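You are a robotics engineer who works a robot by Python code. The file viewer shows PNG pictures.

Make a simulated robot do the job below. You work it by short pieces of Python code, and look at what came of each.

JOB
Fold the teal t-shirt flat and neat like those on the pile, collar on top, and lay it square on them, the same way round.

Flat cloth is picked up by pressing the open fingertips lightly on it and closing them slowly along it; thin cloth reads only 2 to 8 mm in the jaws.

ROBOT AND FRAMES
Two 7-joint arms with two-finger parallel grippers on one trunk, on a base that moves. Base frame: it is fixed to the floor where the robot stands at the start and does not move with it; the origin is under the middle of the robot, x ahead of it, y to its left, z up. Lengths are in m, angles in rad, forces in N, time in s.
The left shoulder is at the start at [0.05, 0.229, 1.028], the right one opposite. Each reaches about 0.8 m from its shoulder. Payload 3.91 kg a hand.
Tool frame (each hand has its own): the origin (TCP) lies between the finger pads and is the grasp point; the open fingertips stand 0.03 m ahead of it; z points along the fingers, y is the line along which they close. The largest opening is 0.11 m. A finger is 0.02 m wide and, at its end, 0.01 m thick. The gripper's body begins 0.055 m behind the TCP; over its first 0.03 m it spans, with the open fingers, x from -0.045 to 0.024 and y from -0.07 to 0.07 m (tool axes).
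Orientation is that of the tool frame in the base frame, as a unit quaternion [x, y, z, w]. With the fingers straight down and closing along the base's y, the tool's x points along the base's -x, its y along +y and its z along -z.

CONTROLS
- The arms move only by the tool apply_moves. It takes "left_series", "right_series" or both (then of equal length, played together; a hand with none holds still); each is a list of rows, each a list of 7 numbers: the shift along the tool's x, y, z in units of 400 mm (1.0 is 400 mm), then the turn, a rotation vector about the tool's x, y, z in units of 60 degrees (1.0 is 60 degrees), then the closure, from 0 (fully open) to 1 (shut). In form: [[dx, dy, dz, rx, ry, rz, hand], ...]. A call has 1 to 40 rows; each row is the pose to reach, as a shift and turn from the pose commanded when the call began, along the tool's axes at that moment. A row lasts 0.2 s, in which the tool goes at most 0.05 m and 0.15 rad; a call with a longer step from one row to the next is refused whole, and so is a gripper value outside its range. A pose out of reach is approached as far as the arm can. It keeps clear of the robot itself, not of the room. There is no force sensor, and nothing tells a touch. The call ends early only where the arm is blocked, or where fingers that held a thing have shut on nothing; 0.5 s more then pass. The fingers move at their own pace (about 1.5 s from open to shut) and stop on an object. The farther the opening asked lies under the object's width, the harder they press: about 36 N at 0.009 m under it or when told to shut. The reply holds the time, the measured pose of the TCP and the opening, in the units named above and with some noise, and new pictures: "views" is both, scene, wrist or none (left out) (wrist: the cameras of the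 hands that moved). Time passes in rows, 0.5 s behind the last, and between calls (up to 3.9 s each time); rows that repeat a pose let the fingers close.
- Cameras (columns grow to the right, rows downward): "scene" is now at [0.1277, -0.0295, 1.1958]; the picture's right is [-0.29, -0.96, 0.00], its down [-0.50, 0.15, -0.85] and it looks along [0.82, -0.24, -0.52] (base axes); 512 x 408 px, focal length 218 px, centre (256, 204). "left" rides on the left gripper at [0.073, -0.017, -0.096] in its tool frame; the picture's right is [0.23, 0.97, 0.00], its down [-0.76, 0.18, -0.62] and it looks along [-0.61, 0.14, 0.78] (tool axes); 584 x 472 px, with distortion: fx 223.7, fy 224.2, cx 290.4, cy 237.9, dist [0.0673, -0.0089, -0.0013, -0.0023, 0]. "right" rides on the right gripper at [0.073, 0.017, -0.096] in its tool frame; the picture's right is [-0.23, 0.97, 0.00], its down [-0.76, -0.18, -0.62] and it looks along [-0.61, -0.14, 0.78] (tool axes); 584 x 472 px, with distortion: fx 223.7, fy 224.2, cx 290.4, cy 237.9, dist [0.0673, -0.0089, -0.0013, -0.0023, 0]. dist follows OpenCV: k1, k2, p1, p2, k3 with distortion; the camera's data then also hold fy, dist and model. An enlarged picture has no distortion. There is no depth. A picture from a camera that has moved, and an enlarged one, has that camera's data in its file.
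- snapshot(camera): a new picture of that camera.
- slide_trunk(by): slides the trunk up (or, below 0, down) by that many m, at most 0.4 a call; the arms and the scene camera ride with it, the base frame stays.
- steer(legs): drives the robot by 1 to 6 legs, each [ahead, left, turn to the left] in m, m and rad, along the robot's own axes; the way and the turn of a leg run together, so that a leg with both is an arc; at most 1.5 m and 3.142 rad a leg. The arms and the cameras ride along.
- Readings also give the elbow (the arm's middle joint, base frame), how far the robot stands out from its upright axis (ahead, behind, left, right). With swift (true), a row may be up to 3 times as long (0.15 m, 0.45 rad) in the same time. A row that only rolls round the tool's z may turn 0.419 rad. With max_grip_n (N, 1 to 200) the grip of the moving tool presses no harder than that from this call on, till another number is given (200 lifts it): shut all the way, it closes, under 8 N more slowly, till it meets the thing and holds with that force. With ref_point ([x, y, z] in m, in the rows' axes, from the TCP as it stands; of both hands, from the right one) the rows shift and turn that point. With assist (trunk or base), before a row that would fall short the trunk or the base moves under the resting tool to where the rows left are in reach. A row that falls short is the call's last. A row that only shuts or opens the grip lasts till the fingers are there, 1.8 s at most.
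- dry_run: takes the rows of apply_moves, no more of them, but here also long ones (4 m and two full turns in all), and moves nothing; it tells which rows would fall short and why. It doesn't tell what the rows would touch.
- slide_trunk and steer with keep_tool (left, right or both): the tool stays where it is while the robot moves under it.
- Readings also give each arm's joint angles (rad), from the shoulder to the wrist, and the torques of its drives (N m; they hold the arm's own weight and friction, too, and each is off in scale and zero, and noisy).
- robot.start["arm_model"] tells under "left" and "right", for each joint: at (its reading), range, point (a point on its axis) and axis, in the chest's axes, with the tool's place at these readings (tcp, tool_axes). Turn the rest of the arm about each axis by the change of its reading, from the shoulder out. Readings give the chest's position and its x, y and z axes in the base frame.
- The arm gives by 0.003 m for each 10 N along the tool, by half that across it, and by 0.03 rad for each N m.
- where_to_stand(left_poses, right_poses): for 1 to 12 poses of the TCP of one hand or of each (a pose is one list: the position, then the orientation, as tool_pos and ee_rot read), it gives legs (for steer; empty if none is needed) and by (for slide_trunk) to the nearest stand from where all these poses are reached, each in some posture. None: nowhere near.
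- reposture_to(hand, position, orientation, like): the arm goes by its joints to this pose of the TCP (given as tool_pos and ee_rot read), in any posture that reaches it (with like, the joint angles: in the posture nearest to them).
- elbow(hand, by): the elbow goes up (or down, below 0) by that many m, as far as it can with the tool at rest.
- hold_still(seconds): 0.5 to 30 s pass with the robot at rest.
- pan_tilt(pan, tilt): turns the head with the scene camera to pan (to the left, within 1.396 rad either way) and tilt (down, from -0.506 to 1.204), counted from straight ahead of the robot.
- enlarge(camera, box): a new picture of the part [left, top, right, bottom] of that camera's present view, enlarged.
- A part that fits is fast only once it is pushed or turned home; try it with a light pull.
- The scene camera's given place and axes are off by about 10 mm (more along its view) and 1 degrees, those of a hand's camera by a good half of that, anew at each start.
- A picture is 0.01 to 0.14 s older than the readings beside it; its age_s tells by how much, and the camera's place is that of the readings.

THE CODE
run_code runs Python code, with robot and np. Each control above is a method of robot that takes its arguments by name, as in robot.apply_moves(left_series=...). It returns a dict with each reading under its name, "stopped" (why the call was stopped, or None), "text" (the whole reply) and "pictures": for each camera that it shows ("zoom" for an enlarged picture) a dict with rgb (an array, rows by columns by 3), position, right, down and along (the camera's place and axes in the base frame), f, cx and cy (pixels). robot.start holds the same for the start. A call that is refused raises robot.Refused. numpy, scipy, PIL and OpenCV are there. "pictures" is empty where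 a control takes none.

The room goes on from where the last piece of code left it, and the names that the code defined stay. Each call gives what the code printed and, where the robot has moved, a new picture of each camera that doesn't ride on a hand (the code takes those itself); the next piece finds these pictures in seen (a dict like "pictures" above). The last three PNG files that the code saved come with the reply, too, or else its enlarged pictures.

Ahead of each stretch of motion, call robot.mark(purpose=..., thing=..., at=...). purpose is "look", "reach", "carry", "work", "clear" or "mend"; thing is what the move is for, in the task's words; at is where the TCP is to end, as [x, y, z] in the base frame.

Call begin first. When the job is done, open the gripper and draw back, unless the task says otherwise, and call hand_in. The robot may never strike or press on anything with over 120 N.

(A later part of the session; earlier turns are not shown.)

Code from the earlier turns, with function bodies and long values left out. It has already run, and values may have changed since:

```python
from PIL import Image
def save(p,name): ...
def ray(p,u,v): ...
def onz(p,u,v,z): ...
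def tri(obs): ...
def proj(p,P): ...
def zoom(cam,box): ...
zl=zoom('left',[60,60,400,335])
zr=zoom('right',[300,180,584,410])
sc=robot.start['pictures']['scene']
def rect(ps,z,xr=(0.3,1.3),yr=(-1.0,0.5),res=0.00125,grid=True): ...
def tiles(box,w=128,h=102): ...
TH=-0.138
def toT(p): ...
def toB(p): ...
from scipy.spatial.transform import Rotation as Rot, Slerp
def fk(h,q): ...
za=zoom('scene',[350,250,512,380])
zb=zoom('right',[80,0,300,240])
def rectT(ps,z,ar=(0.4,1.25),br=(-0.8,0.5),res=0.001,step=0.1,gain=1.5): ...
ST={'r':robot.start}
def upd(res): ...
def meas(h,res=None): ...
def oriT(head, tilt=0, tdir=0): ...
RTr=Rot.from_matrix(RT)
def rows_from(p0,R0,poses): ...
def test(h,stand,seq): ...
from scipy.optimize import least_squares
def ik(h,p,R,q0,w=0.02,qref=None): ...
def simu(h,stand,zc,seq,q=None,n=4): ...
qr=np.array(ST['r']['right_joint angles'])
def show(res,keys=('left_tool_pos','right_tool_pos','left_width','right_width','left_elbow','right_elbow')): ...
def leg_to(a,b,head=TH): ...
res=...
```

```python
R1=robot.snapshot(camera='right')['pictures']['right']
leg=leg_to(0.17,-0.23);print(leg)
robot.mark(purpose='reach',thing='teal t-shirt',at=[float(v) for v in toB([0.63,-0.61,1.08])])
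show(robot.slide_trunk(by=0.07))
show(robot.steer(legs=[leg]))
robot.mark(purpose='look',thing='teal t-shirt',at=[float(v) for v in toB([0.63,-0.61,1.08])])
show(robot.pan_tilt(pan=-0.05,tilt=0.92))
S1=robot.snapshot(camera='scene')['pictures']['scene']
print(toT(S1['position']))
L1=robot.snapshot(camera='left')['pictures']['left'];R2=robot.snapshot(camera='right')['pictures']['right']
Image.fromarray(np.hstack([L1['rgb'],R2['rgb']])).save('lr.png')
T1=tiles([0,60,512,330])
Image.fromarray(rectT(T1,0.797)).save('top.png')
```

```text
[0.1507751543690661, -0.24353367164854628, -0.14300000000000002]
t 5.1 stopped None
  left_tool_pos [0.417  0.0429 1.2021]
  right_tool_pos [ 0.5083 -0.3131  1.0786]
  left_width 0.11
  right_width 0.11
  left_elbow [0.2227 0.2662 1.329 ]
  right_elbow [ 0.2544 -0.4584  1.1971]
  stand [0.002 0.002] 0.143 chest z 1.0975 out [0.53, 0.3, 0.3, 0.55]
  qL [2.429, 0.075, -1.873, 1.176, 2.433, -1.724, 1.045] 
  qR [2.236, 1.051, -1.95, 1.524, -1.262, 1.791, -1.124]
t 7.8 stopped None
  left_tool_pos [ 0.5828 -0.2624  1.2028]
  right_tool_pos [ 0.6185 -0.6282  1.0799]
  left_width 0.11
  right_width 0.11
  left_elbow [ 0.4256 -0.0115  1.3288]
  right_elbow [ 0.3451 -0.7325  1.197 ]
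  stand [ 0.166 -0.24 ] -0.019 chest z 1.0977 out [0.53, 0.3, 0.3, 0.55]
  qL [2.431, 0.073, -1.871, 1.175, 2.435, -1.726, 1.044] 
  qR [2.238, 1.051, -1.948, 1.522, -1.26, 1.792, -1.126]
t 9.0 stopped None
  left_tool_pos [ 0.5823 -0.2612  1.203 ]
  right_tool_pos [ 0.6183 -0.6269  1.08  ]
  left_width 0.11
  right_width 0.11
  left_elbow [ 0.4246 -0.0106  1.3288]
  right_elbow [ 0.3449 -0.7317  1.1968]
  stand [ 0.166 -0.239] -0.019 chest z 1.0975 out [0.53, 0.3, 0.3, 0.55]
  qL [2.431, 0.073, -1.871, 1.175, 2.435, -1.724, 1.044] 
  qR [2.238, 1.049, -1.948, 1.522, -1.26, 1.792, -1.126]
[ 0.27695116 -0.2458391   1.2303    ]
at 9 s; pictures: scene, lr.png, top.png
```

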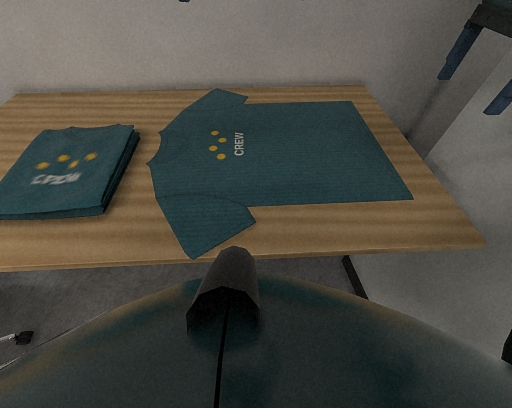

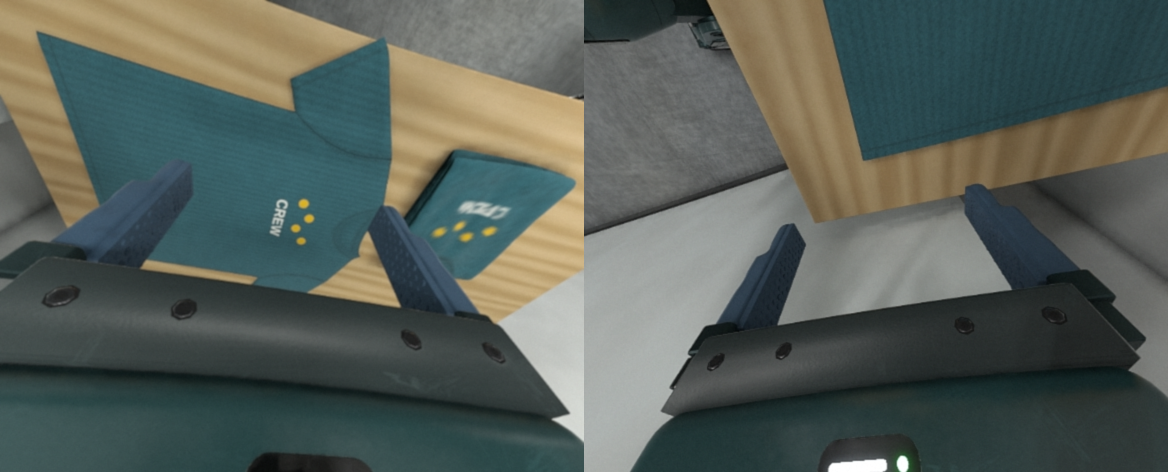

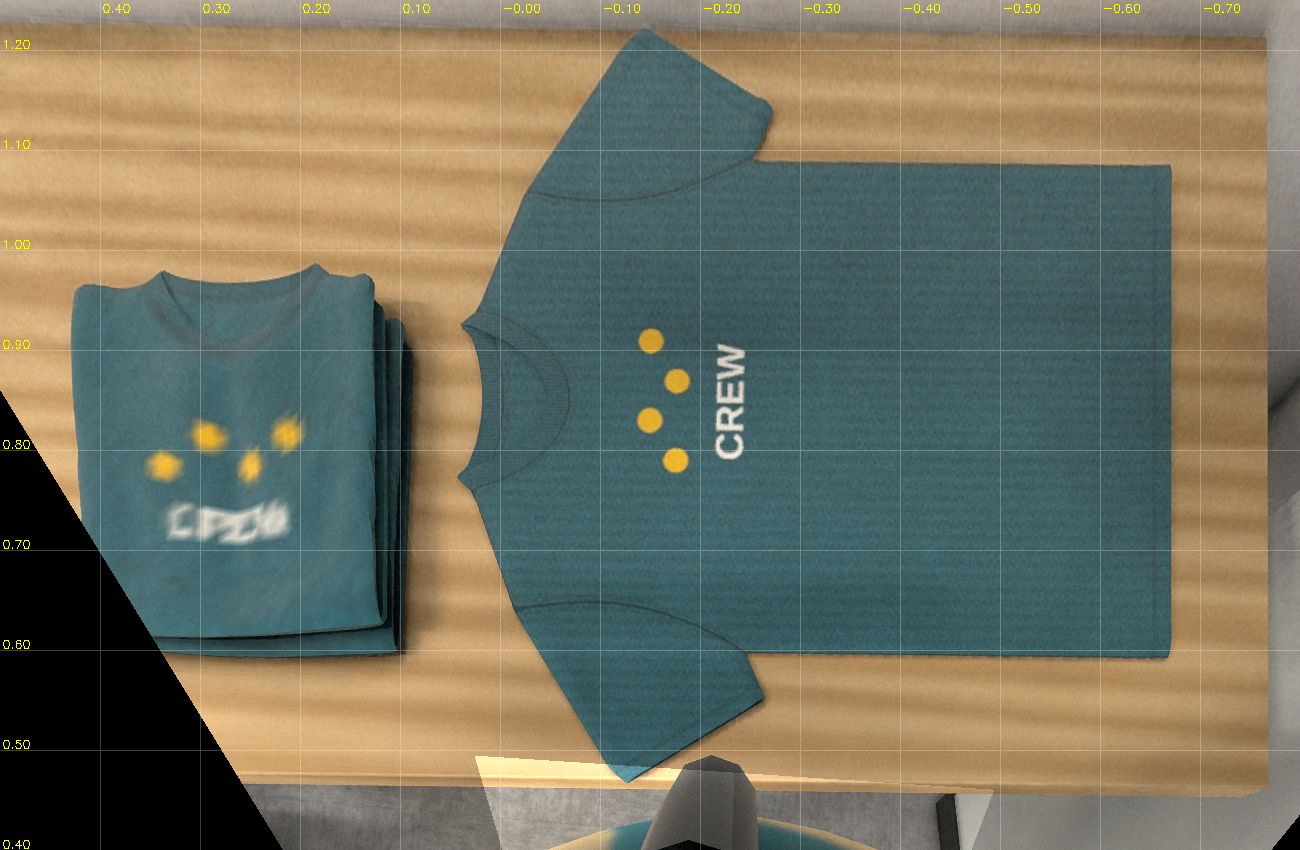

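```python
CMD={}
def sync(clos=None):
    for h in ('left','right'):
        p,R=meas(h);c=CMD[h][2] if h in CMD else 0.0
        CMD[h]=(toT(p),RTr.inv()*R,c)
sync()
def W(w): return float(np.clip(1-w/0.11,0,1))
def seg(s0,s1,n,ease=True):
    sl=Slerp([0,1],Rot.concatenate([s0[1],s1[1]]));out=[]
    for i in range(1,n+1):
        t=i/n
        if ease: t=0.5*t+0.5*(3*t*t-2*t**3)
        out.append((np.array(s0[0])+(np.array(s1[0])-np.array(s0[0]))*t,sl(t),s0[2]+(s1[2]-s0[2])*t))
    return out
def mkrows(h,path):
    p0,R0,_=CMD[h]
    return rows_from(np.array(p0),R0,[(np.array(p),R,c) for p,R,c in path])
def dry(**paths):
    res=robot.dry_run(**{h+'_series':mkrows(h,p) for h,p in paths.items()});print(res['text']);return res
def go(quiet=False,kw={},**paths):
    res=robot.apply_moves(**{h+'_series':mkrows(h,p) for h,p in paths.items()},**kw)
    for h,p in paths.items(): CMD[h]=(np.array(p[-1][0]),p[-1][1],p[-1][2])
    upd(res)
    if not quiet: show(res)
    for h in paths:
        p,R=meas(h);print('  ',h,'err mm',((toT(p)-CMD[h][0])*1000).round(1),'rot',((RTr.inv()*R)*CMD[h][1].inv()).as_rotvec().round(3),'w',res[h+'_width'],'tau',res[h+'_joint torques'])
    if res['stopped']: print('STOPPED',res['text'])
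    return res
def mark(purpose,thing,p): robot.mark(purpose=purpose,thing=thing,at=[float(v) for v in toB(p)])
def snaps(name='lr.png'):
    L=robot.snapshot(camera='left')['pictures']['left'];R=robot.snapshot(camera='right')['pictures']['right']
    Image.fromarray(np.hstack([L['rgb'],R['rgb']])).save(name);return L,R
L1z=[zoom('left',b) for b in ([0,0,292,236],[250,0,542,236],[200,140,430,326],[380,120,584,285])]
R2z=[zoom('right',[180,0,472,236])]
pl=seg(CMD['left'],(np.array([0.710,-0.020,0.885]),oriT(90),W(0.06)),15)
pr=seg(CMD['right'],(np.array([0.701,-0.646,0.885]),oriT(90),W(0.06)),15)
dry(left=pl,right=pr)
```

```text
every row is in reach
at 9 s; pictures: scene, 056_zoom.png, 057_zoom.png, 058_zoom.png
```

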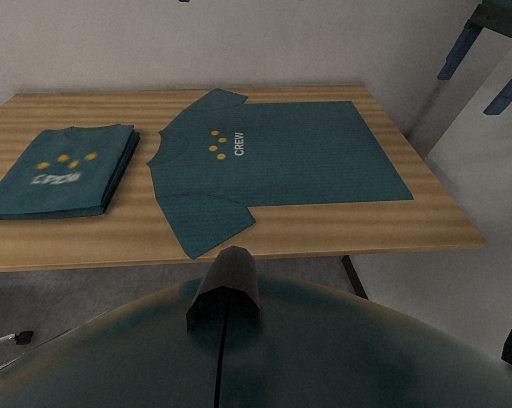

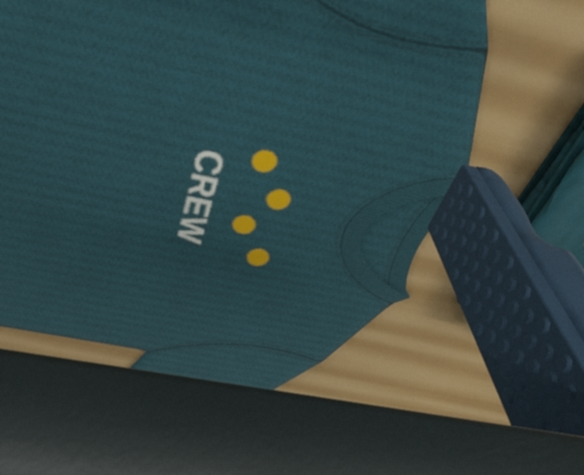

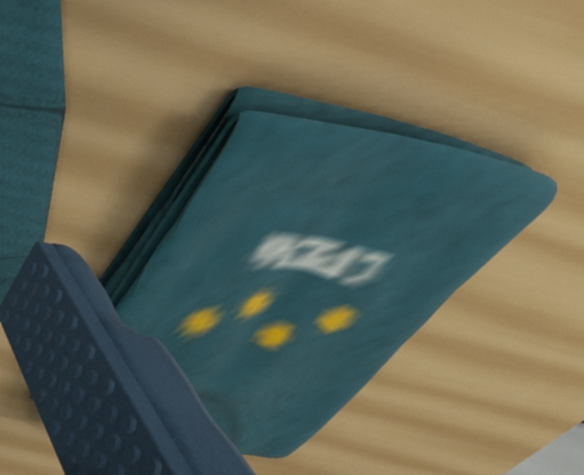

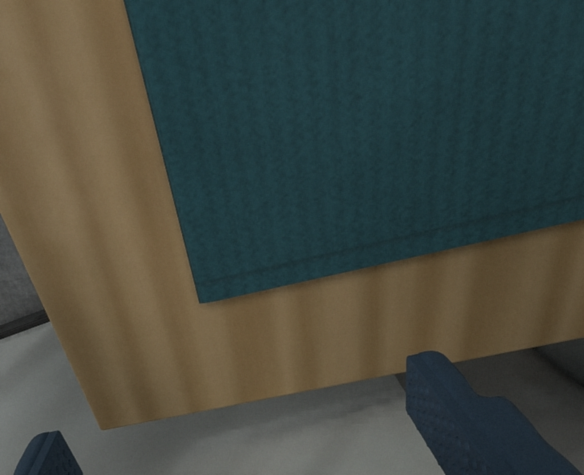

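```python
mark('reach','teal t-shirt, near fold line at shoulder and hem',[0.710,-0.020,0.885])
go(left=pl,right=pr)
L2,R3=snaps()
```

```text
t 13.5 stopped None
  left_tool_pos [ 0.7105 -0.0206  0.8858]
  right_tool_pos [ 0.701  -0.646   0.8851]
  left_width 0.0601
  right_width 0.0589
  left_elbow [0.4765 0.1522 1.1499]
  right_elbow [ 0.4126 -0.7028  1.136 ]
  stand [ 0.166 -0.239] -0.019 chest z 1.0983 out [0.6, 0.3, 0.47, 0.53]
  qL [1.803, 0.628, -2.019, 1.393, 1.819, -1.309, -0.867] 
  qR [1.796, 0.892, -2.037, 1.229, -1.335, 1.351, -1.307]
   left err mm [ 0.5 -0.6  0.8] rot [0.003 0.003 0.001] w 0.0601 tau [15.73, -1.14, 5.08, -1.43, 0.03, -0.13, -0.04]
   right err mm [ 0.  -0.   0.1] rot [-0.     0.003 -0.002] w 0.0589 tau [9.16, -0.25, 3.65, -2.4, 0.17, -0.1, -0.05]
at 13 s; pictures: scene, lr.png
```

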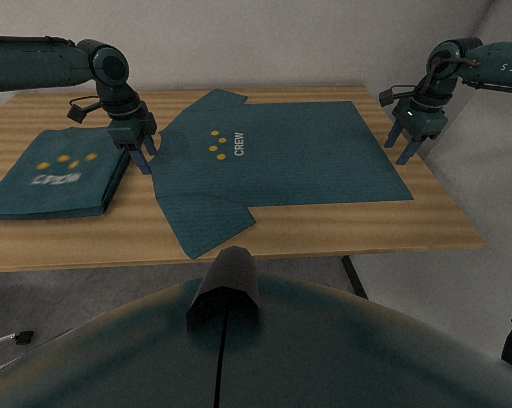

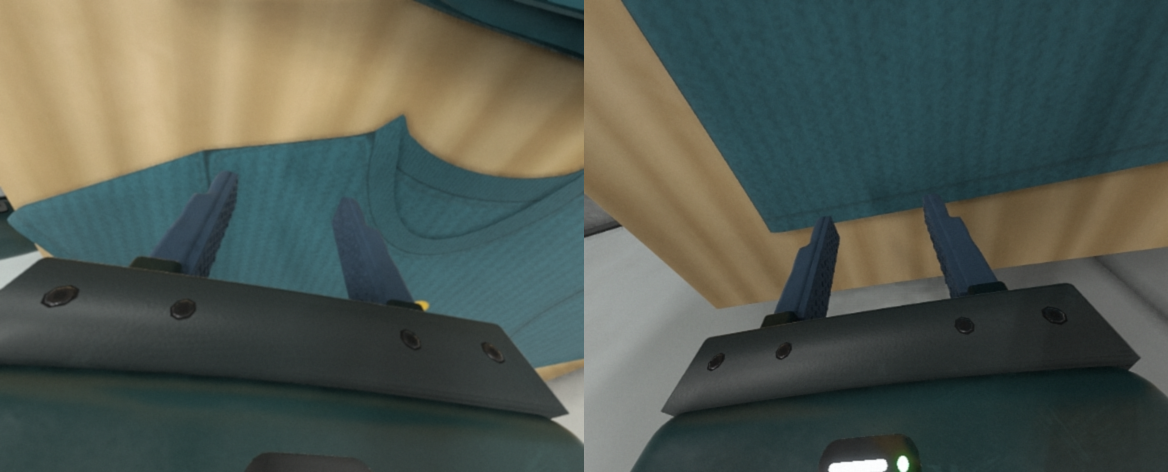

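```python
L2a=zoom('left',[330,90,530,252]);L2b=zoom('left',[130,90,330,252]);R3a=zoom('right',[100,150,300,312])
save(L2a,'a.png');save(L2b,'b.png');save(R3a,'c.png')
```

```text
at 13 s; pictures: a.png, b.png, c.png
```

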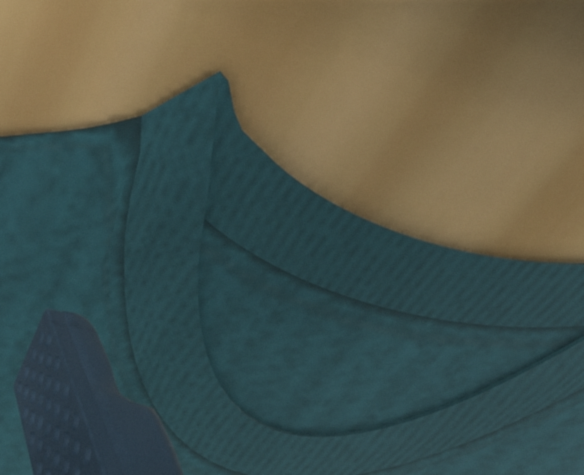

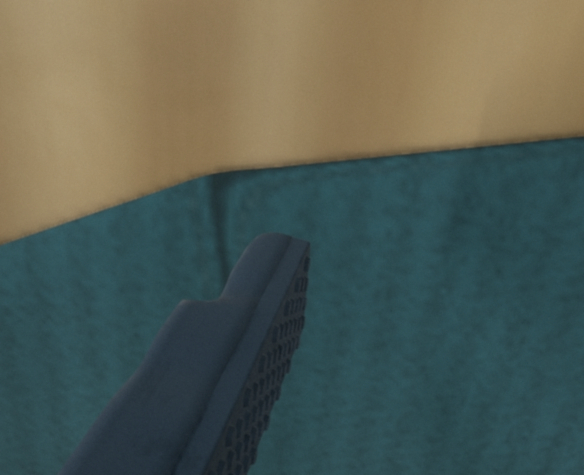

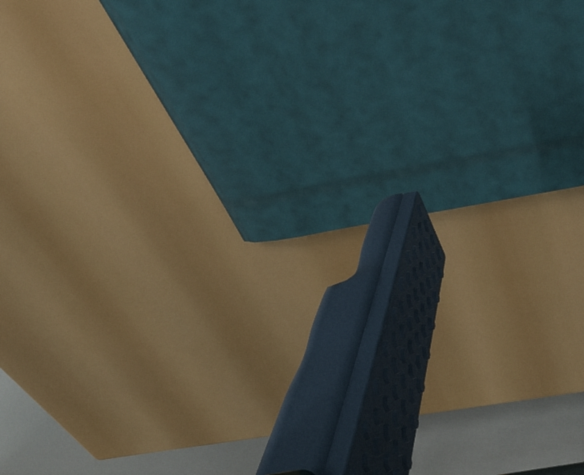

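```python
def fromtop(p,c,r_): return tuple(proj(p,toB([1.25-r_/1000,0.5-c/1000,0.797]))[0])
OBS=[]
for n,(c,r_) in dict(colN=(457,477),colF=(461,325),shN=(514,609),slN2=(627,782),slN1=(765,698),pitN=(746,653),hemN=(1169,658),hemF=(1171,166),d1=(675,460),d2=(650,420),d3=(677,380),d4=(651,341),pitF=(755,160),shF=(527,191)).items(): OBS.append(('scene',S1,n,fromtop(S1,c,r_)))
for n,(c,r_) in dict(colN=(460,481),colF=(463,330),shN=(517,610),slN2=(631,780),slN1=(768,696),pitN=(749,653),hemN=(1175,655),hemF=(1172,168),d1=(678,461),d2=(652,422),d3=(678,383),d4=(652,344),pitF=(752,167),shF=(527,200)).items(): OBS.append(('scene',sc,n,fromtop(sc,c,r_)))
for cam,p,d in [('left',zl,dict(slN1=(39,95),slN2=(192,62),pitN=(67,146),colN=(295,334),shN=(274,249))),
 ('right',zr,dict(slN1=(96,150),pitN=(110,181))),('right',zb,dict(tab=(58,463))),
 ('left',L1,dict(hemN=(37,31),slN1=(291,80),slN2=(384,37),pitN=(296,110))),
 ('left',L1z[2],dict(shN=(487,50),colF=(410,296),d1=(264,160),d2=(279,199),d3=(244,224),d4=(258,257),shF=(326,361))),
 ('right',R2z[0],dict(hemN=(199,303),tab=(102,430))),('right',R3a,dict(hemN=(244,241),tab=(97,459))),
 ('left',L2a,dict(colN=(221,70))),('left',L2b,dict(shN=(217,172)))]:
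    for n,uv in d.items(): OBS.append((cam,p,n,uv))
names=sorted({o[2] for o in OBS});cams=['scene','left','right']
def corr(p,x):
    M=np.stack([p['right'],p['down'],p['along']],1);q=dict(p);M2=M@Rot.from_rotvec(x[:3]).as_matrix()
    q['right'],q['down'],q['along']=M2.T;q['position']=np.array(p['position'])+M@x[3:6];return q
def fun(x):
    out=[];zc=x[18]
    for cam,p,n,uv in OBS:
        i=names.index(n);P=toB([x[19+2*i],x[20+2*i],zc-(0.003 if n=='tab' else 0)])
        q=corr(p,x[6*cams.index(cam):][:6]);o,d=ray(q,*uv);v=P-o;dist=np.linalg.norm(v)
        out+=list(np.cross(d,v)/(0.0015+0.003*dist))
    for k,(sr,st) in enumerate([(0.012,0.007),(0.007,0.004),(0.007,0.004)]):
        out+=list(x[6*k:6*k+3]/sr)+list(x[6*k+3:6*k+6]/st)
    return np.array(out)
x0=np.zeros(19+2*len(names));x0[18]=0.797
for cam,p,n,uv in OBS: i=names.index(n);x0[19+2*i:21+2*i]=toT(onz(p,*uv,0.797))[:2]
s=least_squares(fun,x0);X=s.x;cov=np.linalg.inv(s.jac.T@s.jac)
print('cost',s.cost,'zc',X[18],np.sqrt(cov[18,18]))
for k in range(3): print(cams[k],X[6*k:6*k+6].round(4))
for i,n in enumerate(names): print(n,X[19+2*i:21+2*i].round(4))
CAL={c:X[6*k:6*k+6] for k,c in enumerate(cams)}
```

```text
cost 8.5835154052025 zc 0.8039294238513629 0.0030255054809969944
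scene [ 0.0093  0.0025  0.006   0.004  -0.0015  0.0042]
left [-0.004  -0.0035  0.0016 -0.0001  0.0052  0.0018]
right [ 0.0065  0.0047  0.0021  0.0011 -0.0064 -0.0026]
colF [0.9299 0.0288]
colN [0.7778 0.0327]
d1 [ 0.7914 -0.1842]
d2 [ 0.8321 -0.1586]
d3 [ 0.8717 -0.1858]
d4 [ 0.9122 -0.1601]
hemF [ 1.0846 -0.6786]
hemN [ 0.5926 -0.6703]
pitF [ 1.0937 -0.263 ]
pitN [ 0.5993 -0.252 ]
shF [ 1.0633 -0.0344]
shN [ 0.644  -0.0236]
slN1 [ 0.5555 -0.2702]
slN2 [ 0.4727 -0.1345]
tab [ 0.4663 -0.7683]
at 13 s; pictures: none, as the robot has not moved
```

```python
pl=seg(CMD['left'],(np.array([0.715,-0.024,0.830]),oriT(90),W(0.06)),7)
pr=seg(CMD['right'],(np.array([0.701,-0.650,0.830]),oriT(90),W(0.06)),7)
mark('reach','teal t-shirt, near fold line at shoulder and hem',[0.715,-0.024,0.830])
go(left=pl,right=pr)
L3,R4=snaps()
save(zoom('left',[190,120,390,282]),'a.png');save(zoom('right',[190,130,390,292]),'b.png')
```

```text
t 15.2 stopped None
  left_tool_pos [ 0.7146 -0.024   0.83  ]
  right_tool_pos [ 0.7007 -0.6494  0.8342]
  left_width 0.0601
  right_width 0.0589
  left_elbow [0.4869 0.1421 1.12  ]
  right_elbow [ 0.4183 -0.7003  1.1139]
  stand [ 0.166 -0.239] -0.019 chest z 1.0985 out [0.61, 0.3, 0.46, 0.52]
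  qL [1.682, 0.592, -2.023, 1.332, 1.765, -1.223, -0.873] 
  qR [1.686, 0.878, -2.037, 1.19, -1.354, 1.25, -1.325]
   left err mm [-0.4 -0.   0. ] rot [0.001 0.004 0.001] w 0.0601 tau [15.74, -0.92, 4.88, -1.09, -0.06, -0.01, 0.01]
   right err mm [-0.3  0.6  4.2] rot [ 0.    -0.003 -0.002] w 0.0589 tau [7.2, 0.82, 2.21, -1.99, 0.0, -0.27, -0.04]
at 15 s; pictures: scene, lr.png, a.png, b.png
```

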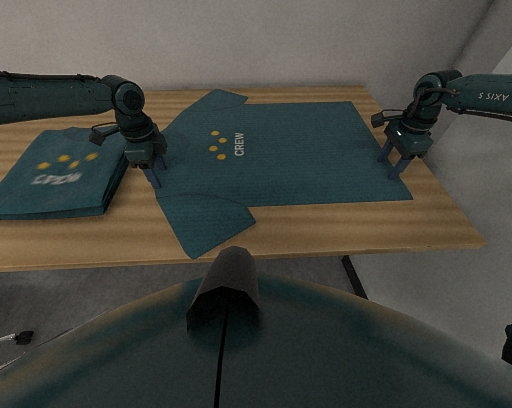

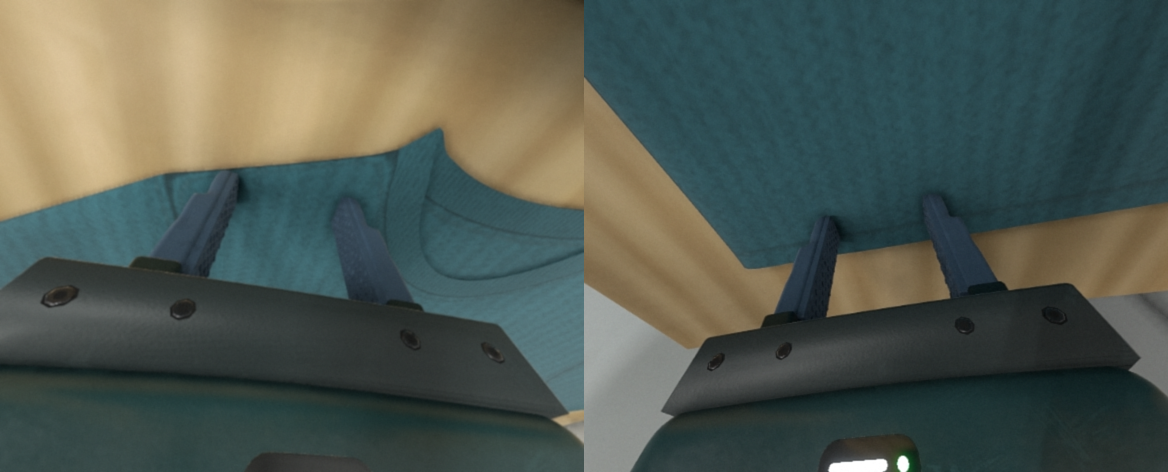

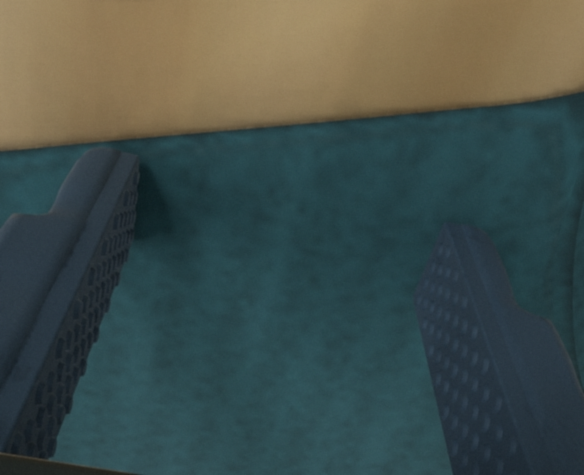

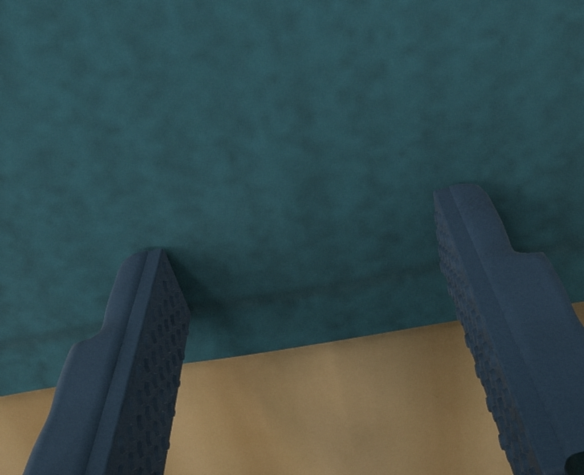

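```python
pl=seg(CMD['left'],(np.array([0.715,-0.028,0.8245]),oriT(90),W(0.06)),2)
go(left=pl)
save(zoom('left',[190,120,390,282]),'a.png')
```

```text
t 15.9 stopped None
  left_tool_pos [ 0.7154 -0.0277  0.8285]
  right_tool_pos [ 0.7006 -0.6494  0.8342]
  left_width 0.0601
  right_width 0.0589
  left_elbow [0.4883 0.1406 1.119 ]
  right_elbow [ 0.4183 -0.7003  1.1139]
  stand [ 0.166 -0.239] -0.019 chest z 1.0984 out [0.61, 0.3, 0.46, 0.52]
  qL [1.677, 0.585, -2.021, 1.332, 1.756, -1.215, -0.859] 
  qR [1.686, 0.878, -2.037, 1.189, -1.353, 1.248, -1.325]
   left err mm [0.4 0.3 4. ] rot [ 0.002 -0.004  0.001] w 0.0601 tau [12.87, -0.94, 3.65, 0.06, 0.19, 0.23, 0.01]
at 16 s; pictures: scene, a.png
```

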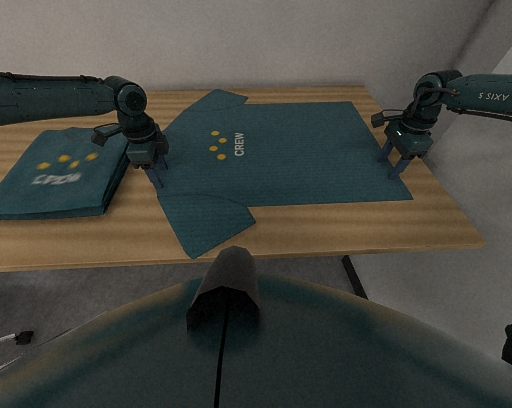

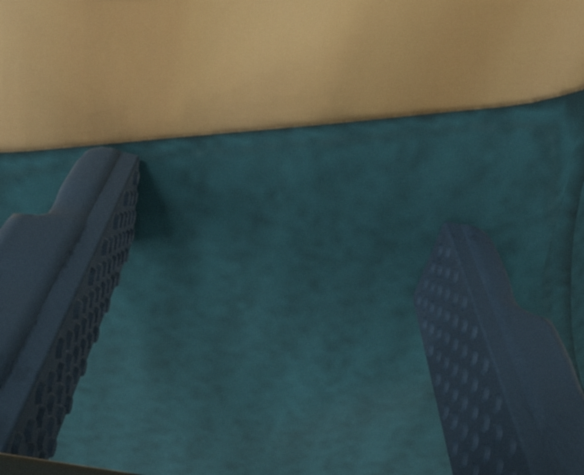

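```python
def pinch(h,dz=0.001,n=10):
    p,R,c=CMD[h];return seg(CMD[h],(p+np.array([0,0,dz]),R,1.0),n,ease=False)+[(p+np.array([0,0,dz]),R,1.0)]*2
mark('work','teal t-shirt, pinch the near fold line',CMD['left'][0])
go(left=pinch('left'),right=pinch('right'))
L4,R5=snaps()
Image.fromarray(np.hstack([zoom('scene',[110,130,230,226])['rgb'],zoom('scene',[330,120,450,216])['rgb']])).save('a.png')
```

```text
t 24.8 stopped None
  left_tool_pos [ 0.7156 -0.0288  0.8285]
  right_tool_pos [ 0.701  -0.6495  0.8343]
  left_width 0.0043
  right_width 0.0043
  left_elbow [0.4886 0.1395 1.121 ]
  right_elbow [ 0.4183 -0.7003  1.1139]
  stand [ 0.166 -0.239] -0.019 chest z 1.0994 out [0.61, 0.3, 0.46, 0.52]
  qL [1.686, 0.581, -2.037, 1.332, 1.77, -1.203, -0.862] 
  qR [1.681, 0.878, -2.033, 1.183, -1.347, 1.25, -1.332]
   left err mm [ 0.6 -0.8  3. ] rot [-0.004 -0.005  0.001] w 0.0043 tau [13.26, -1.0, 3.59, -0.66, 0.07, -0.1, -0.01]
   right err mm [0.  0.5 3.3] rot [ 0.007 -0.001 -0.002] w 0.0043 tau [6.79, 0.73, 2.12, -2.09, 0.06, -0.04, -0.03]
at 25 s; pictures: scene, lr.png, a.png
```

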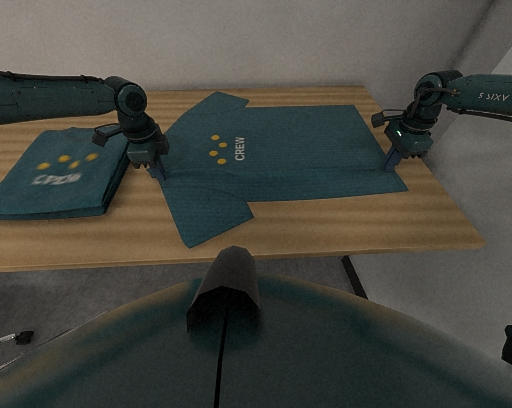

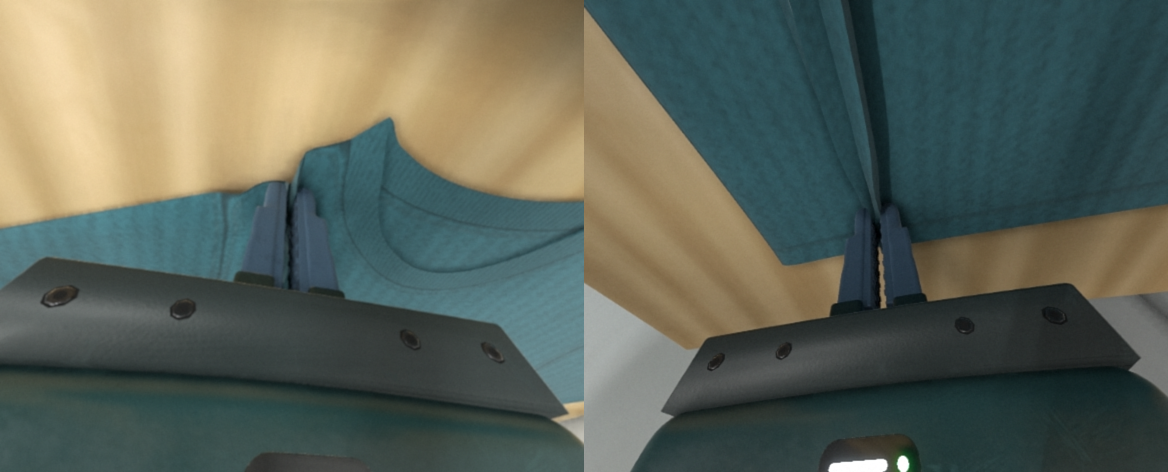

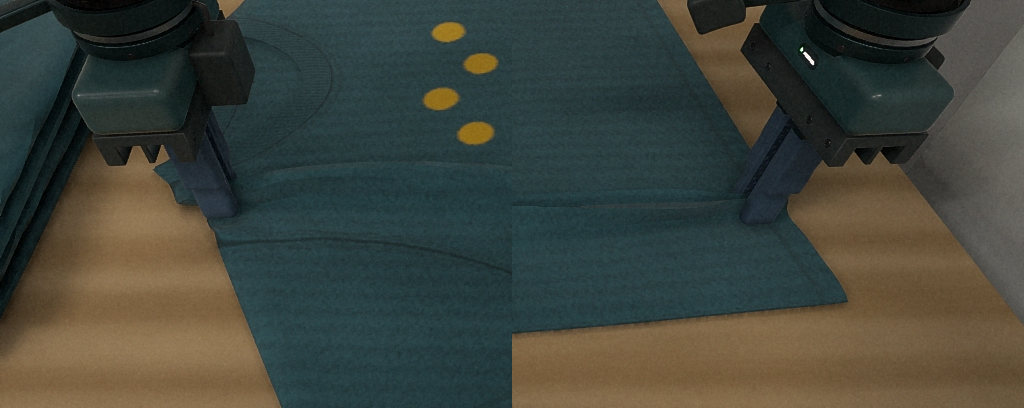

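```python
def C(cam,p): return corr(p,CAL[cam])
for u,v in [(0,237),(100,201),(200,167)]: print('wall foot (top of skirting z=.07?)',toT(onz(C('right',R2),u,v,0.0)).round(3),toT(onz(C('right',R2),u,v,0.08)).round(3))
for p,cam,uv in [(za,'scene',(74,200)),(za,'scene',(229,407)),(zb,'right',(336,376)),(zb,'right',(179,0)),(S1,'scene',(342,260)),(S1,'scene',(357,293))]: print(toT(onz(C(cam,p),*uv,0)).round(3))
def tipPose(a,b,z,head,tilt,tdir=0,c=1.0):
    R=oriT(head,tilt,tdir);return (np.array([a,b,z])-R.apply([0,0,0.03]),R,c)
from scipy.interpolate import PchipInterpolator as PC
def spline(way,n,ease=0.5):
    way=np.array(way,float);d=np.r_[0,np.cumsum(np.linalg.norm(np.diff(way[:,:3],axis=0),axis=1)+1e-4)];d/=d[-1]
    f=PC(d,way);t=np.arange(1,n+1)/n;t=(1-ease)*t+ease*(3*t*t-2*t**3);return f(t)
ZL,ZR=0.7985,0.8043   # told fingertip height at touch
up={}
for h,a0,b0,z0 in [('left',0.715,-0.028,ZL),('right',0.701,-0.650,ZR)]:
    db=-0.002 if h=='right' else 0
    way=[(a0,b0,z0-0.003,0),(a0+0.004,b0,z0+0.03,2),(a0+0.035,b0+db,z0+0.12,14),(0.80,b0+db,z0+0.20,25),(0.85,b0+db,z0+0.24,30)]
    up[h]=[tipPose(a,b,z,90,t) for a,b,z,t in spline(way,16)]
dry(**up)
for h in up:
    q=np.array(ST['r'][h+'_joint angles'])
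    b=up[h][-1][0][1]
    seq=[(*up[h][-1][0].round(3),up[h][-1][1])]+[(*tipPose(a,b,z,90,30)[0].round(3),oriT(90,30)) for a,z in [(0.73,0.92),(0.61,0.81)]]
    simu(h,(0.166,-0.239),1.098,seq,q)
```

```text
wall foot (top of skirting z=.07?) [-1.275 -1.005  0.   ] [-1.145 -0.974  0.08 ]
wall foot (top of skirting z=.07?) [-0.548 -0.924  0.   ] [-0.467 -0.898  0.08 ]
wall foot (top of skirting z=.07?) [ 0.081 -0.869  0.   ] [ 0.118 -0.847  0.08 ]
[ 0.773 -0.795  0.   ]
[ 0.448 -0.823  0.   ]
[ 0.788 -0.807  0.   ]
[ 0.056 -0.865  0.   ]
[ 0.772 -0.795  0.   ]
[ 0.582 -0.817  0.   ]
every row is in reach
l (np.float64(0.835), np.float64(-0.028), np.float64(1.064)) err 0.000 0.000 [ 1.99  0.48 -1.91  1.1   1.67 -1.18 -0.95] elbow [0.48 0.12 1.21]
l (np.float64(0.715), np.float64(-0.028), np.float64(0.946)) err 0.000 0.000 [ 1.98  0.78 -2.06  1.83  1.32 -1.05 -0.44] elbow [0.43 0.2  1.18]
l (np.float64(0.595), np.float64(-0.028), np.float64(0.836)) err 0.000 0.000 [ 1.78  0.93 -2.19  2.24  0.8  -1.08  0.  ] elbow [0.41 0.23 1.13]
r (np.float64(0.835), np.float64(-0.652), np.float64(1.07)) err 0.000 0.000 [ 1.95  0.73 -1.87  0.85 -1.38  1.2  -1.47] elbow [ 0.44 -0.66  1.18]
r (np.float64(0.715), np.float64(-0.652), np.float64(0.946)) err 0.000 0.000 [ 1.94  1.21 -2.    1.65 -1.68  1.   -1.09] elbow [ 0.34 -0.75  1.14]
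r (np.float64(0.595), np.float64(-0.652), np.float64(0.836)) err 0.000 0.000 [ 1.81  1.54 -2.15  2.05 -2.07  0.83 -0.87] elbow [ 0.24 -0.78  1.09]
at 25 s; pictures: scene
```

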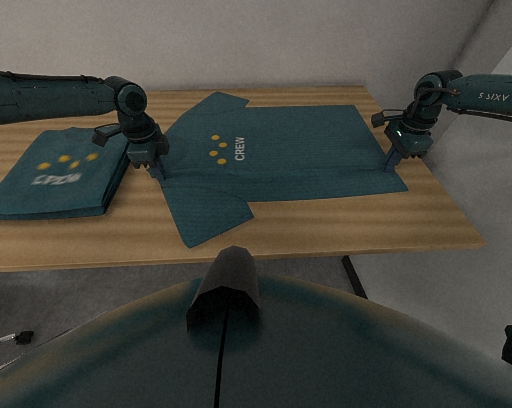

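```python
mark('work','teal t-shirt, fold the near side under',up['left'][-1][0])
go(**up)
L5,R6=snaps()
save(zoom('scene',[100,20,440,291]),'a.png')
```

```text
t 29.1 stopped None
  left_tool_pos [ 0.8348 -0.0292  1.0642]
  right_tool_pos [ 0.8355 -0.6532  1.0703]
  left_width 0.0041
  right_width 0.0041
  left_elbow [0.4784 0.1177 1.207 ]
  right_elbow [ 0.4445 -0.6562  1.1808]
  stand [ 0.166 -0.239] -0.019 chest z 1.0975 out [0.7, 0.3, 0.43, 0.48]
  qL [1.995, 0.506, -1.915, 1.121, 1.658, -1.183, -0.942] 
  qR [1.932, 0.691, -1.841, 0.801, -1.388, 1.216, -1.494]
   left err mm [-0.2 -1.2 -0.3] rot [ 0.    -0.003  0.   ] w 0.0041 tau [17.11, -0.56, 4.8, -2.3, -0.43, 0.34, -0.02]
   right err mm [ 0.5 -1.2  0. ] rot [-0.004  0.003  0.004] w 0.0041 tau [10.56, -0.1, 3.12, -2.73, 0.03, -0.5, -0.04]
at 30 s; pictures: scene, lr.png, a.png
```

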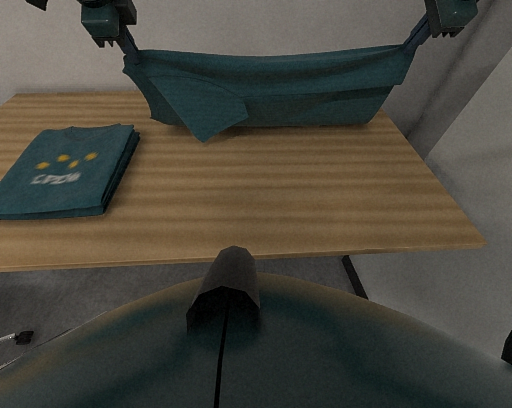

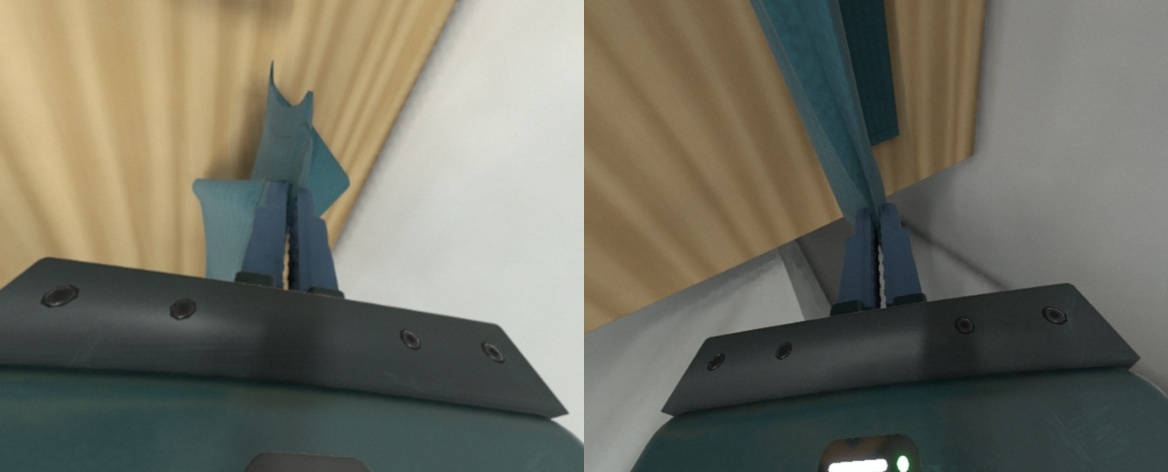

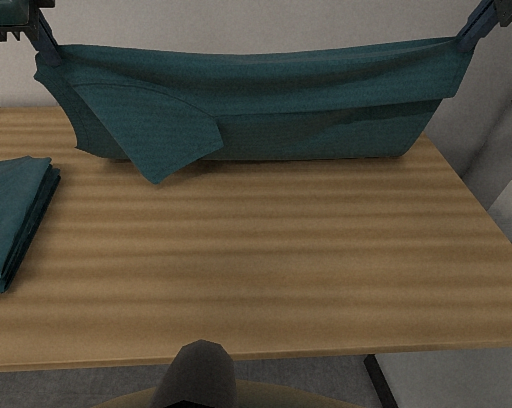

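```python
za=zoom('scene',[100,20,440,291]);zL=zoom('left',[150,40,400,242])
save(zoom('scene',[110,35,270,162]),'a.png');save(zL,'b.png')
x,e=tri([(C('scene',za),156,185),(C('left',L5),193,184)]);print(toT(x),e)
# intersections with plane a=0.85
def ona(p,u,v,a):
    o,d=ray(p,u,v);o=toT(o);d=toT(d);return o+d*(a-o[0])/d[0]
for n,uv in dict(top_mid=(250,55),topL=(60,44),topR=(457,38),flapmid=(320,110),flapR=(456,97),tip=(156,185),sl1=(223,146)).items(): print(n,ona(C('scene',za),*uv,0.84).round(3))
print(toT(onz(C('scene',za),280,160,0.805)))
```

```text
[ 0.83398915 -0.13302593  0.82498892] [0.0012, 0.0012]
top_mid [ 0.84  -0.313  1.043]
topL [ 0.84  -0.043  1.063]
topR [ 0.84  -0.624  1.057]
flapmid [ 0.84  -0.436  0.957]
flapR [ 0.84  -0.669  0.971]
tip [ 0.84  -0.131  0.82 ]
sl1 [ 0.84  -0.268  0.898]
[ 0.93079812 -0.39759369  0.805     ]
at 30 s; pictures: a.png, b.png
```

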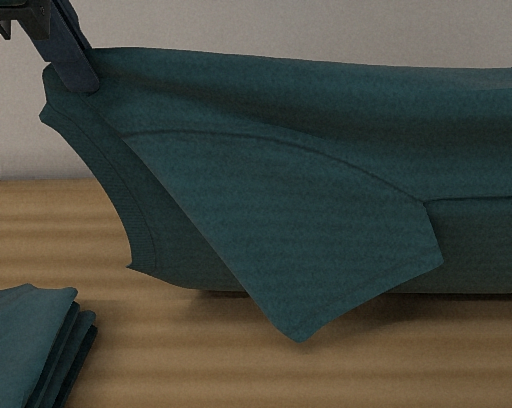

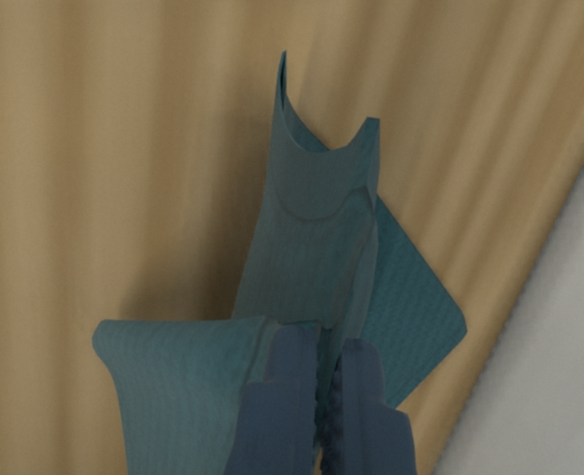

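```python
dn={}
for h,b0,z0 in [('left',-0.028,ZL),('right',-0.653,ZR)]:
    way=[(0.85,b0,z0+0.24,30),(0.828,b0,z0+0.216,30),(0.785,b0,z0+0.187,30),(0.735,b0,z0+0.135,31),(0.695,b0,z0+0.088,32),(0.665,b0,z0+0.067,33)]
    dn[h]=[tipPose(a,b,z,90,t) for a,b,z,t in spline(way,15)]
dry(**dn)
mark('work','teal t-shirt, fold the near side under',dn['left'][-1][0])
go(**dn)
L6,R7=snaps()
save(zoom('scene',[100,20,440,291]),'a.png')
```

```text
every row is in reach
t 33.6 stopped None
  left_tool_pos [ 0.6491 -0.0284  0.8911]
  right_tool_pos [ 0.649  -0.6539  0.8968]
  left_width 0.0041
  right_width 0.0041
  left_elbow [0.4144 0.2211 1.156 ]
  right_elbow [ 0.275  -0.7733  1.1091]
  stand [ 0.166 -0.239] -0.019 chest z 1.0973 out [0.52, 0.3, 0.53, 0.59]
  qL [1.922, 0.916, -2.152, 2.128, 0.984, -1.047, -0.143] 
  qR [1.873, 1.401, -2.037, 1.911, -1.908, 0.904, -0.948]
   left err mm [ 0.4 -0.4  0.4] rot [ 0.002 -0.    -0.002] w 0.0041 tau [11.46, -1.9, 5.16, -0.84, -0.43, -0.22, -0.05]
   right err mm [ 0.4 -0.9  0.3] rot [-0.001  0.002 -0.003] w 0.0041 tau [5.3, -0.36, 4.42, -1.09, -0.22, -0.34, -0.03]
at 34 s; pictures: scene, lr.png, a.png
```

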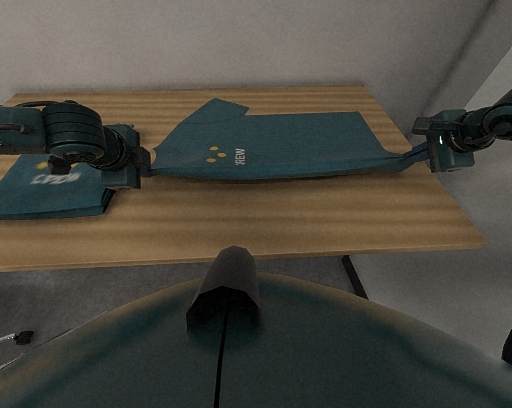

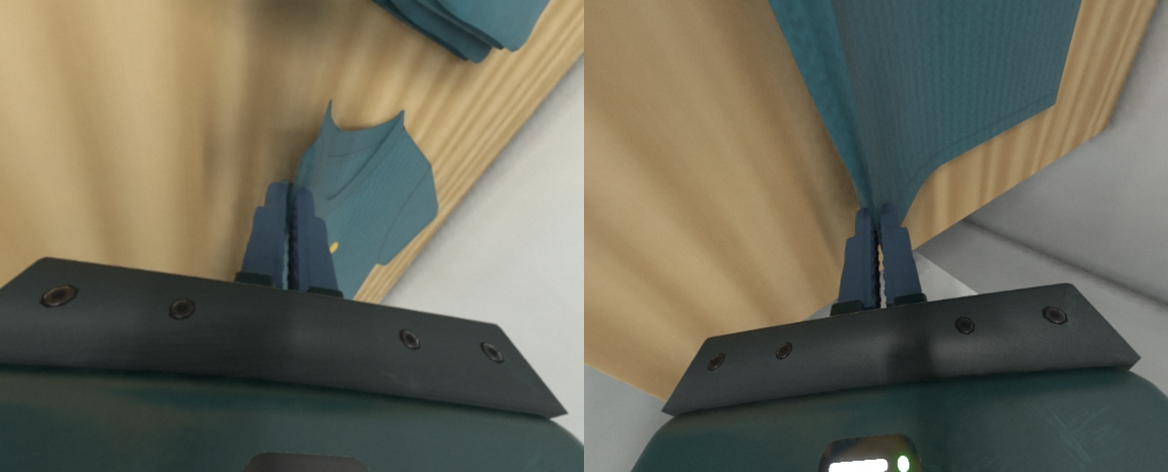

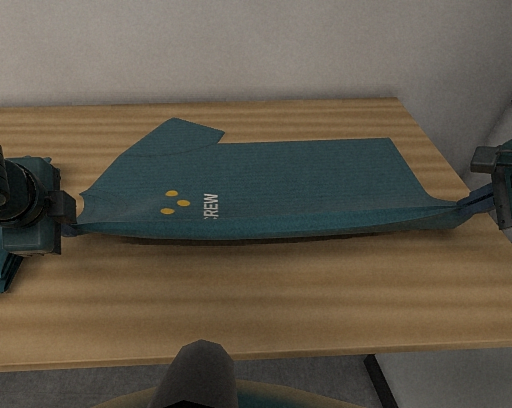

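```python
dn={}
for h,b0,z0 in [('left',-0.028,ZL),('right',-0.653,ZR)]:
    way=[(0.665,b0,z0+0.067,33),(0.635,b0,z0+0.043,35),(0.605,b0,z0+0.022,38),(0.585,b0,z0+0.015,39)]
    dn[h]=[tipPose(a,b,z,90,t) for a,b,z,t in spline(way,8)]
dry(**dn)
go(**dn)
L7,R8=snaps()
save(zoom('scene',[100,60,480,362]),'a.png')
```

```text
every row is in reach
t 37.5 stopped None
  left_tool_pos [ 0.5666 -0.0287  0.8373]
  right_tool_pos [ 0.5662 -0.6534  0.8434]
  left_width 0.0041
  right_width 0.0041
  left_elbow [0.3951 0.2438 1.1021]
  right_elbow [ 0.19   -0.7794  1.0861]
  stand [ 0.166 -0.239] -0.019 chest z 1.0987 out [0.44, 0.3, 0.55, 0.6]
  qL [1.653, 1.033, -2.164, 2.407, 0.468, -1.208, 0.152] 
  qR [1.728, 1.682, -2.112, 2.176, -2.299, 0.716, -0.771]
   left err mm [ 0.5 -0.7  0.5] rot [-0.     0.004  0.001] w 0.0041 tau [9.79, -0.34, 4.22, 1.31, -0.5, -0.33, -0.04]
   right err mm [ 0.  -0.4  0.8] rot [0.004 0.003 0.003] w 0.0041 tau [2.92, -0.03, 3.93, 0.06, -0.07, -0.3, -0.09]
at 38 s; pictures: scene, lr.png, a.png
```

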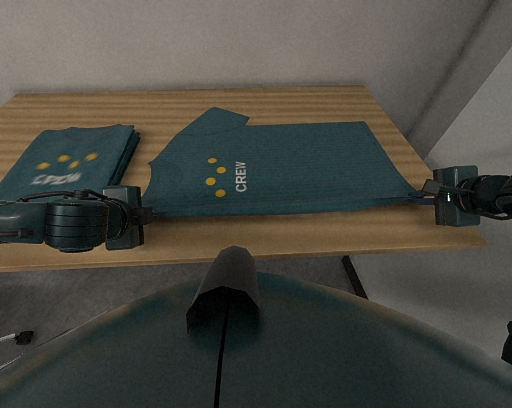

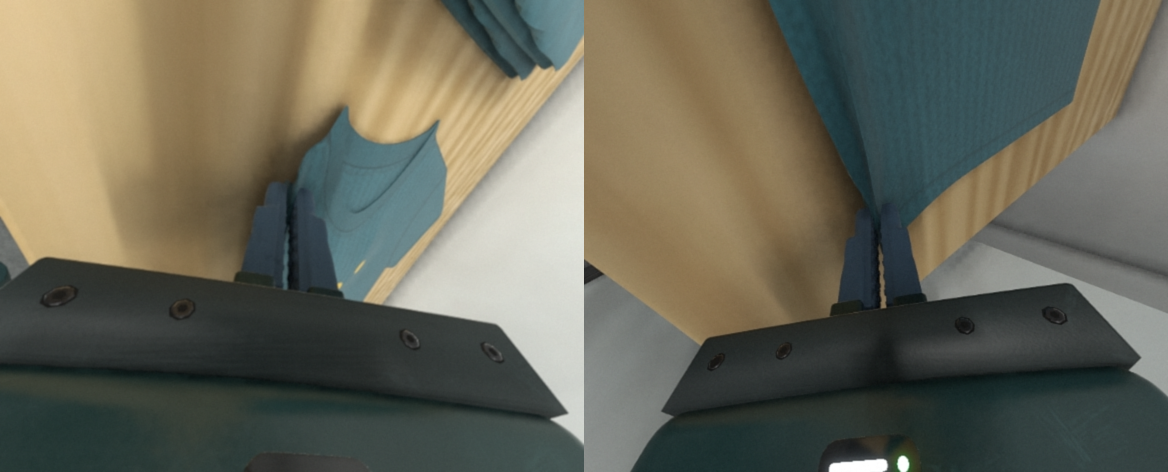

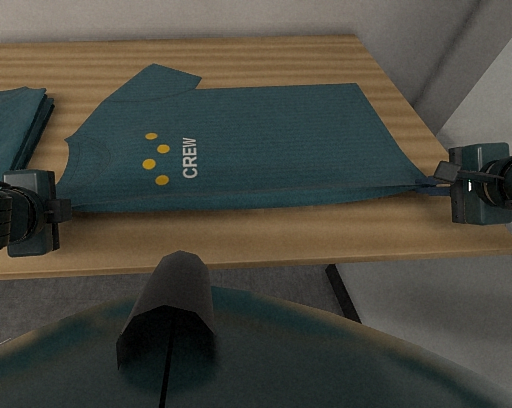

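```python
rel={}
for h,b0,z0 in [('left',-0.028,ZL),('right',-0.653,ZR)]:
    p=[tipPose(0.585,b0,z0+0.017,90,39,c=W(0.026))]
    way=[(0.585,b0,z0+0.017,39,W(0.026)),(0.566,b0,z0+0.029,34,W(0.028)),(0.556,b0,z0+0.06,22,W(0.035)),(0.60,b0,z0+0.105,8,W(0.05)),(0.73,b0,z0+0.11,0,W(0.06))]
    f=PC([0,3,6,10,16],np.array(way))
    p+=[tipPose(a,b,z,90,t,c=c) for a,b,z,t,c in f(np.arange(1,17))]
    rel[h]=p
dry(**rel)
mark('clear','teal t-shirt',rel['left'][-1][0])
go(**rel)
L8,R9=snaps()
def top(z=0.805,box=[0,60,512,330],name='top.png',**k):
    T=[C('scene',p) for p in tiles(box)];Image.fromarray(rectT(T,z,**k)).save(name);return T
T2=top()
```

```text
every row is in reach
t 41.8 stopped None
  left_tool_pos [ 0.7305 -0.029   0.939 ]
  right_tool_pos [ 0.7302 -0.6542  0.9444]
  left_width 0.061
  right_width 0.0583
  left_elbow [0.4823 0.1396 1.1579]
  right_elbow [ 0.4315 -0.6852  1.136 ]
  stand [ 0.166 -0.239] -0.019 chest z 1.0974 out [0.63, 0.3, 0.45, 0.5]
  qL [1.82, 0.585, -1.895, 1.276, 1.827, -1.459, -0.913] 
  qR [1.765, 0.813, -1.817, 1.014, -1.398, 1.553, -1.403]
   left err mm [ 0.5 -1.   0.5] rot [-0.002  0.001 -0.002] w 0.061 tau [16.65, -0.55, 4.99, -1.02, -0.09, 0.02, 0.06]
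   right err mm [ 0.2 -1.2  0.1] rot [ 0.006  0.    -0.002] w 0.0583 tau [9.98, 0.34, 3.42, -1.7, 0.11, -0.16, 0.0]
at 42 s; pictures: scene, lr.png, top.png
```

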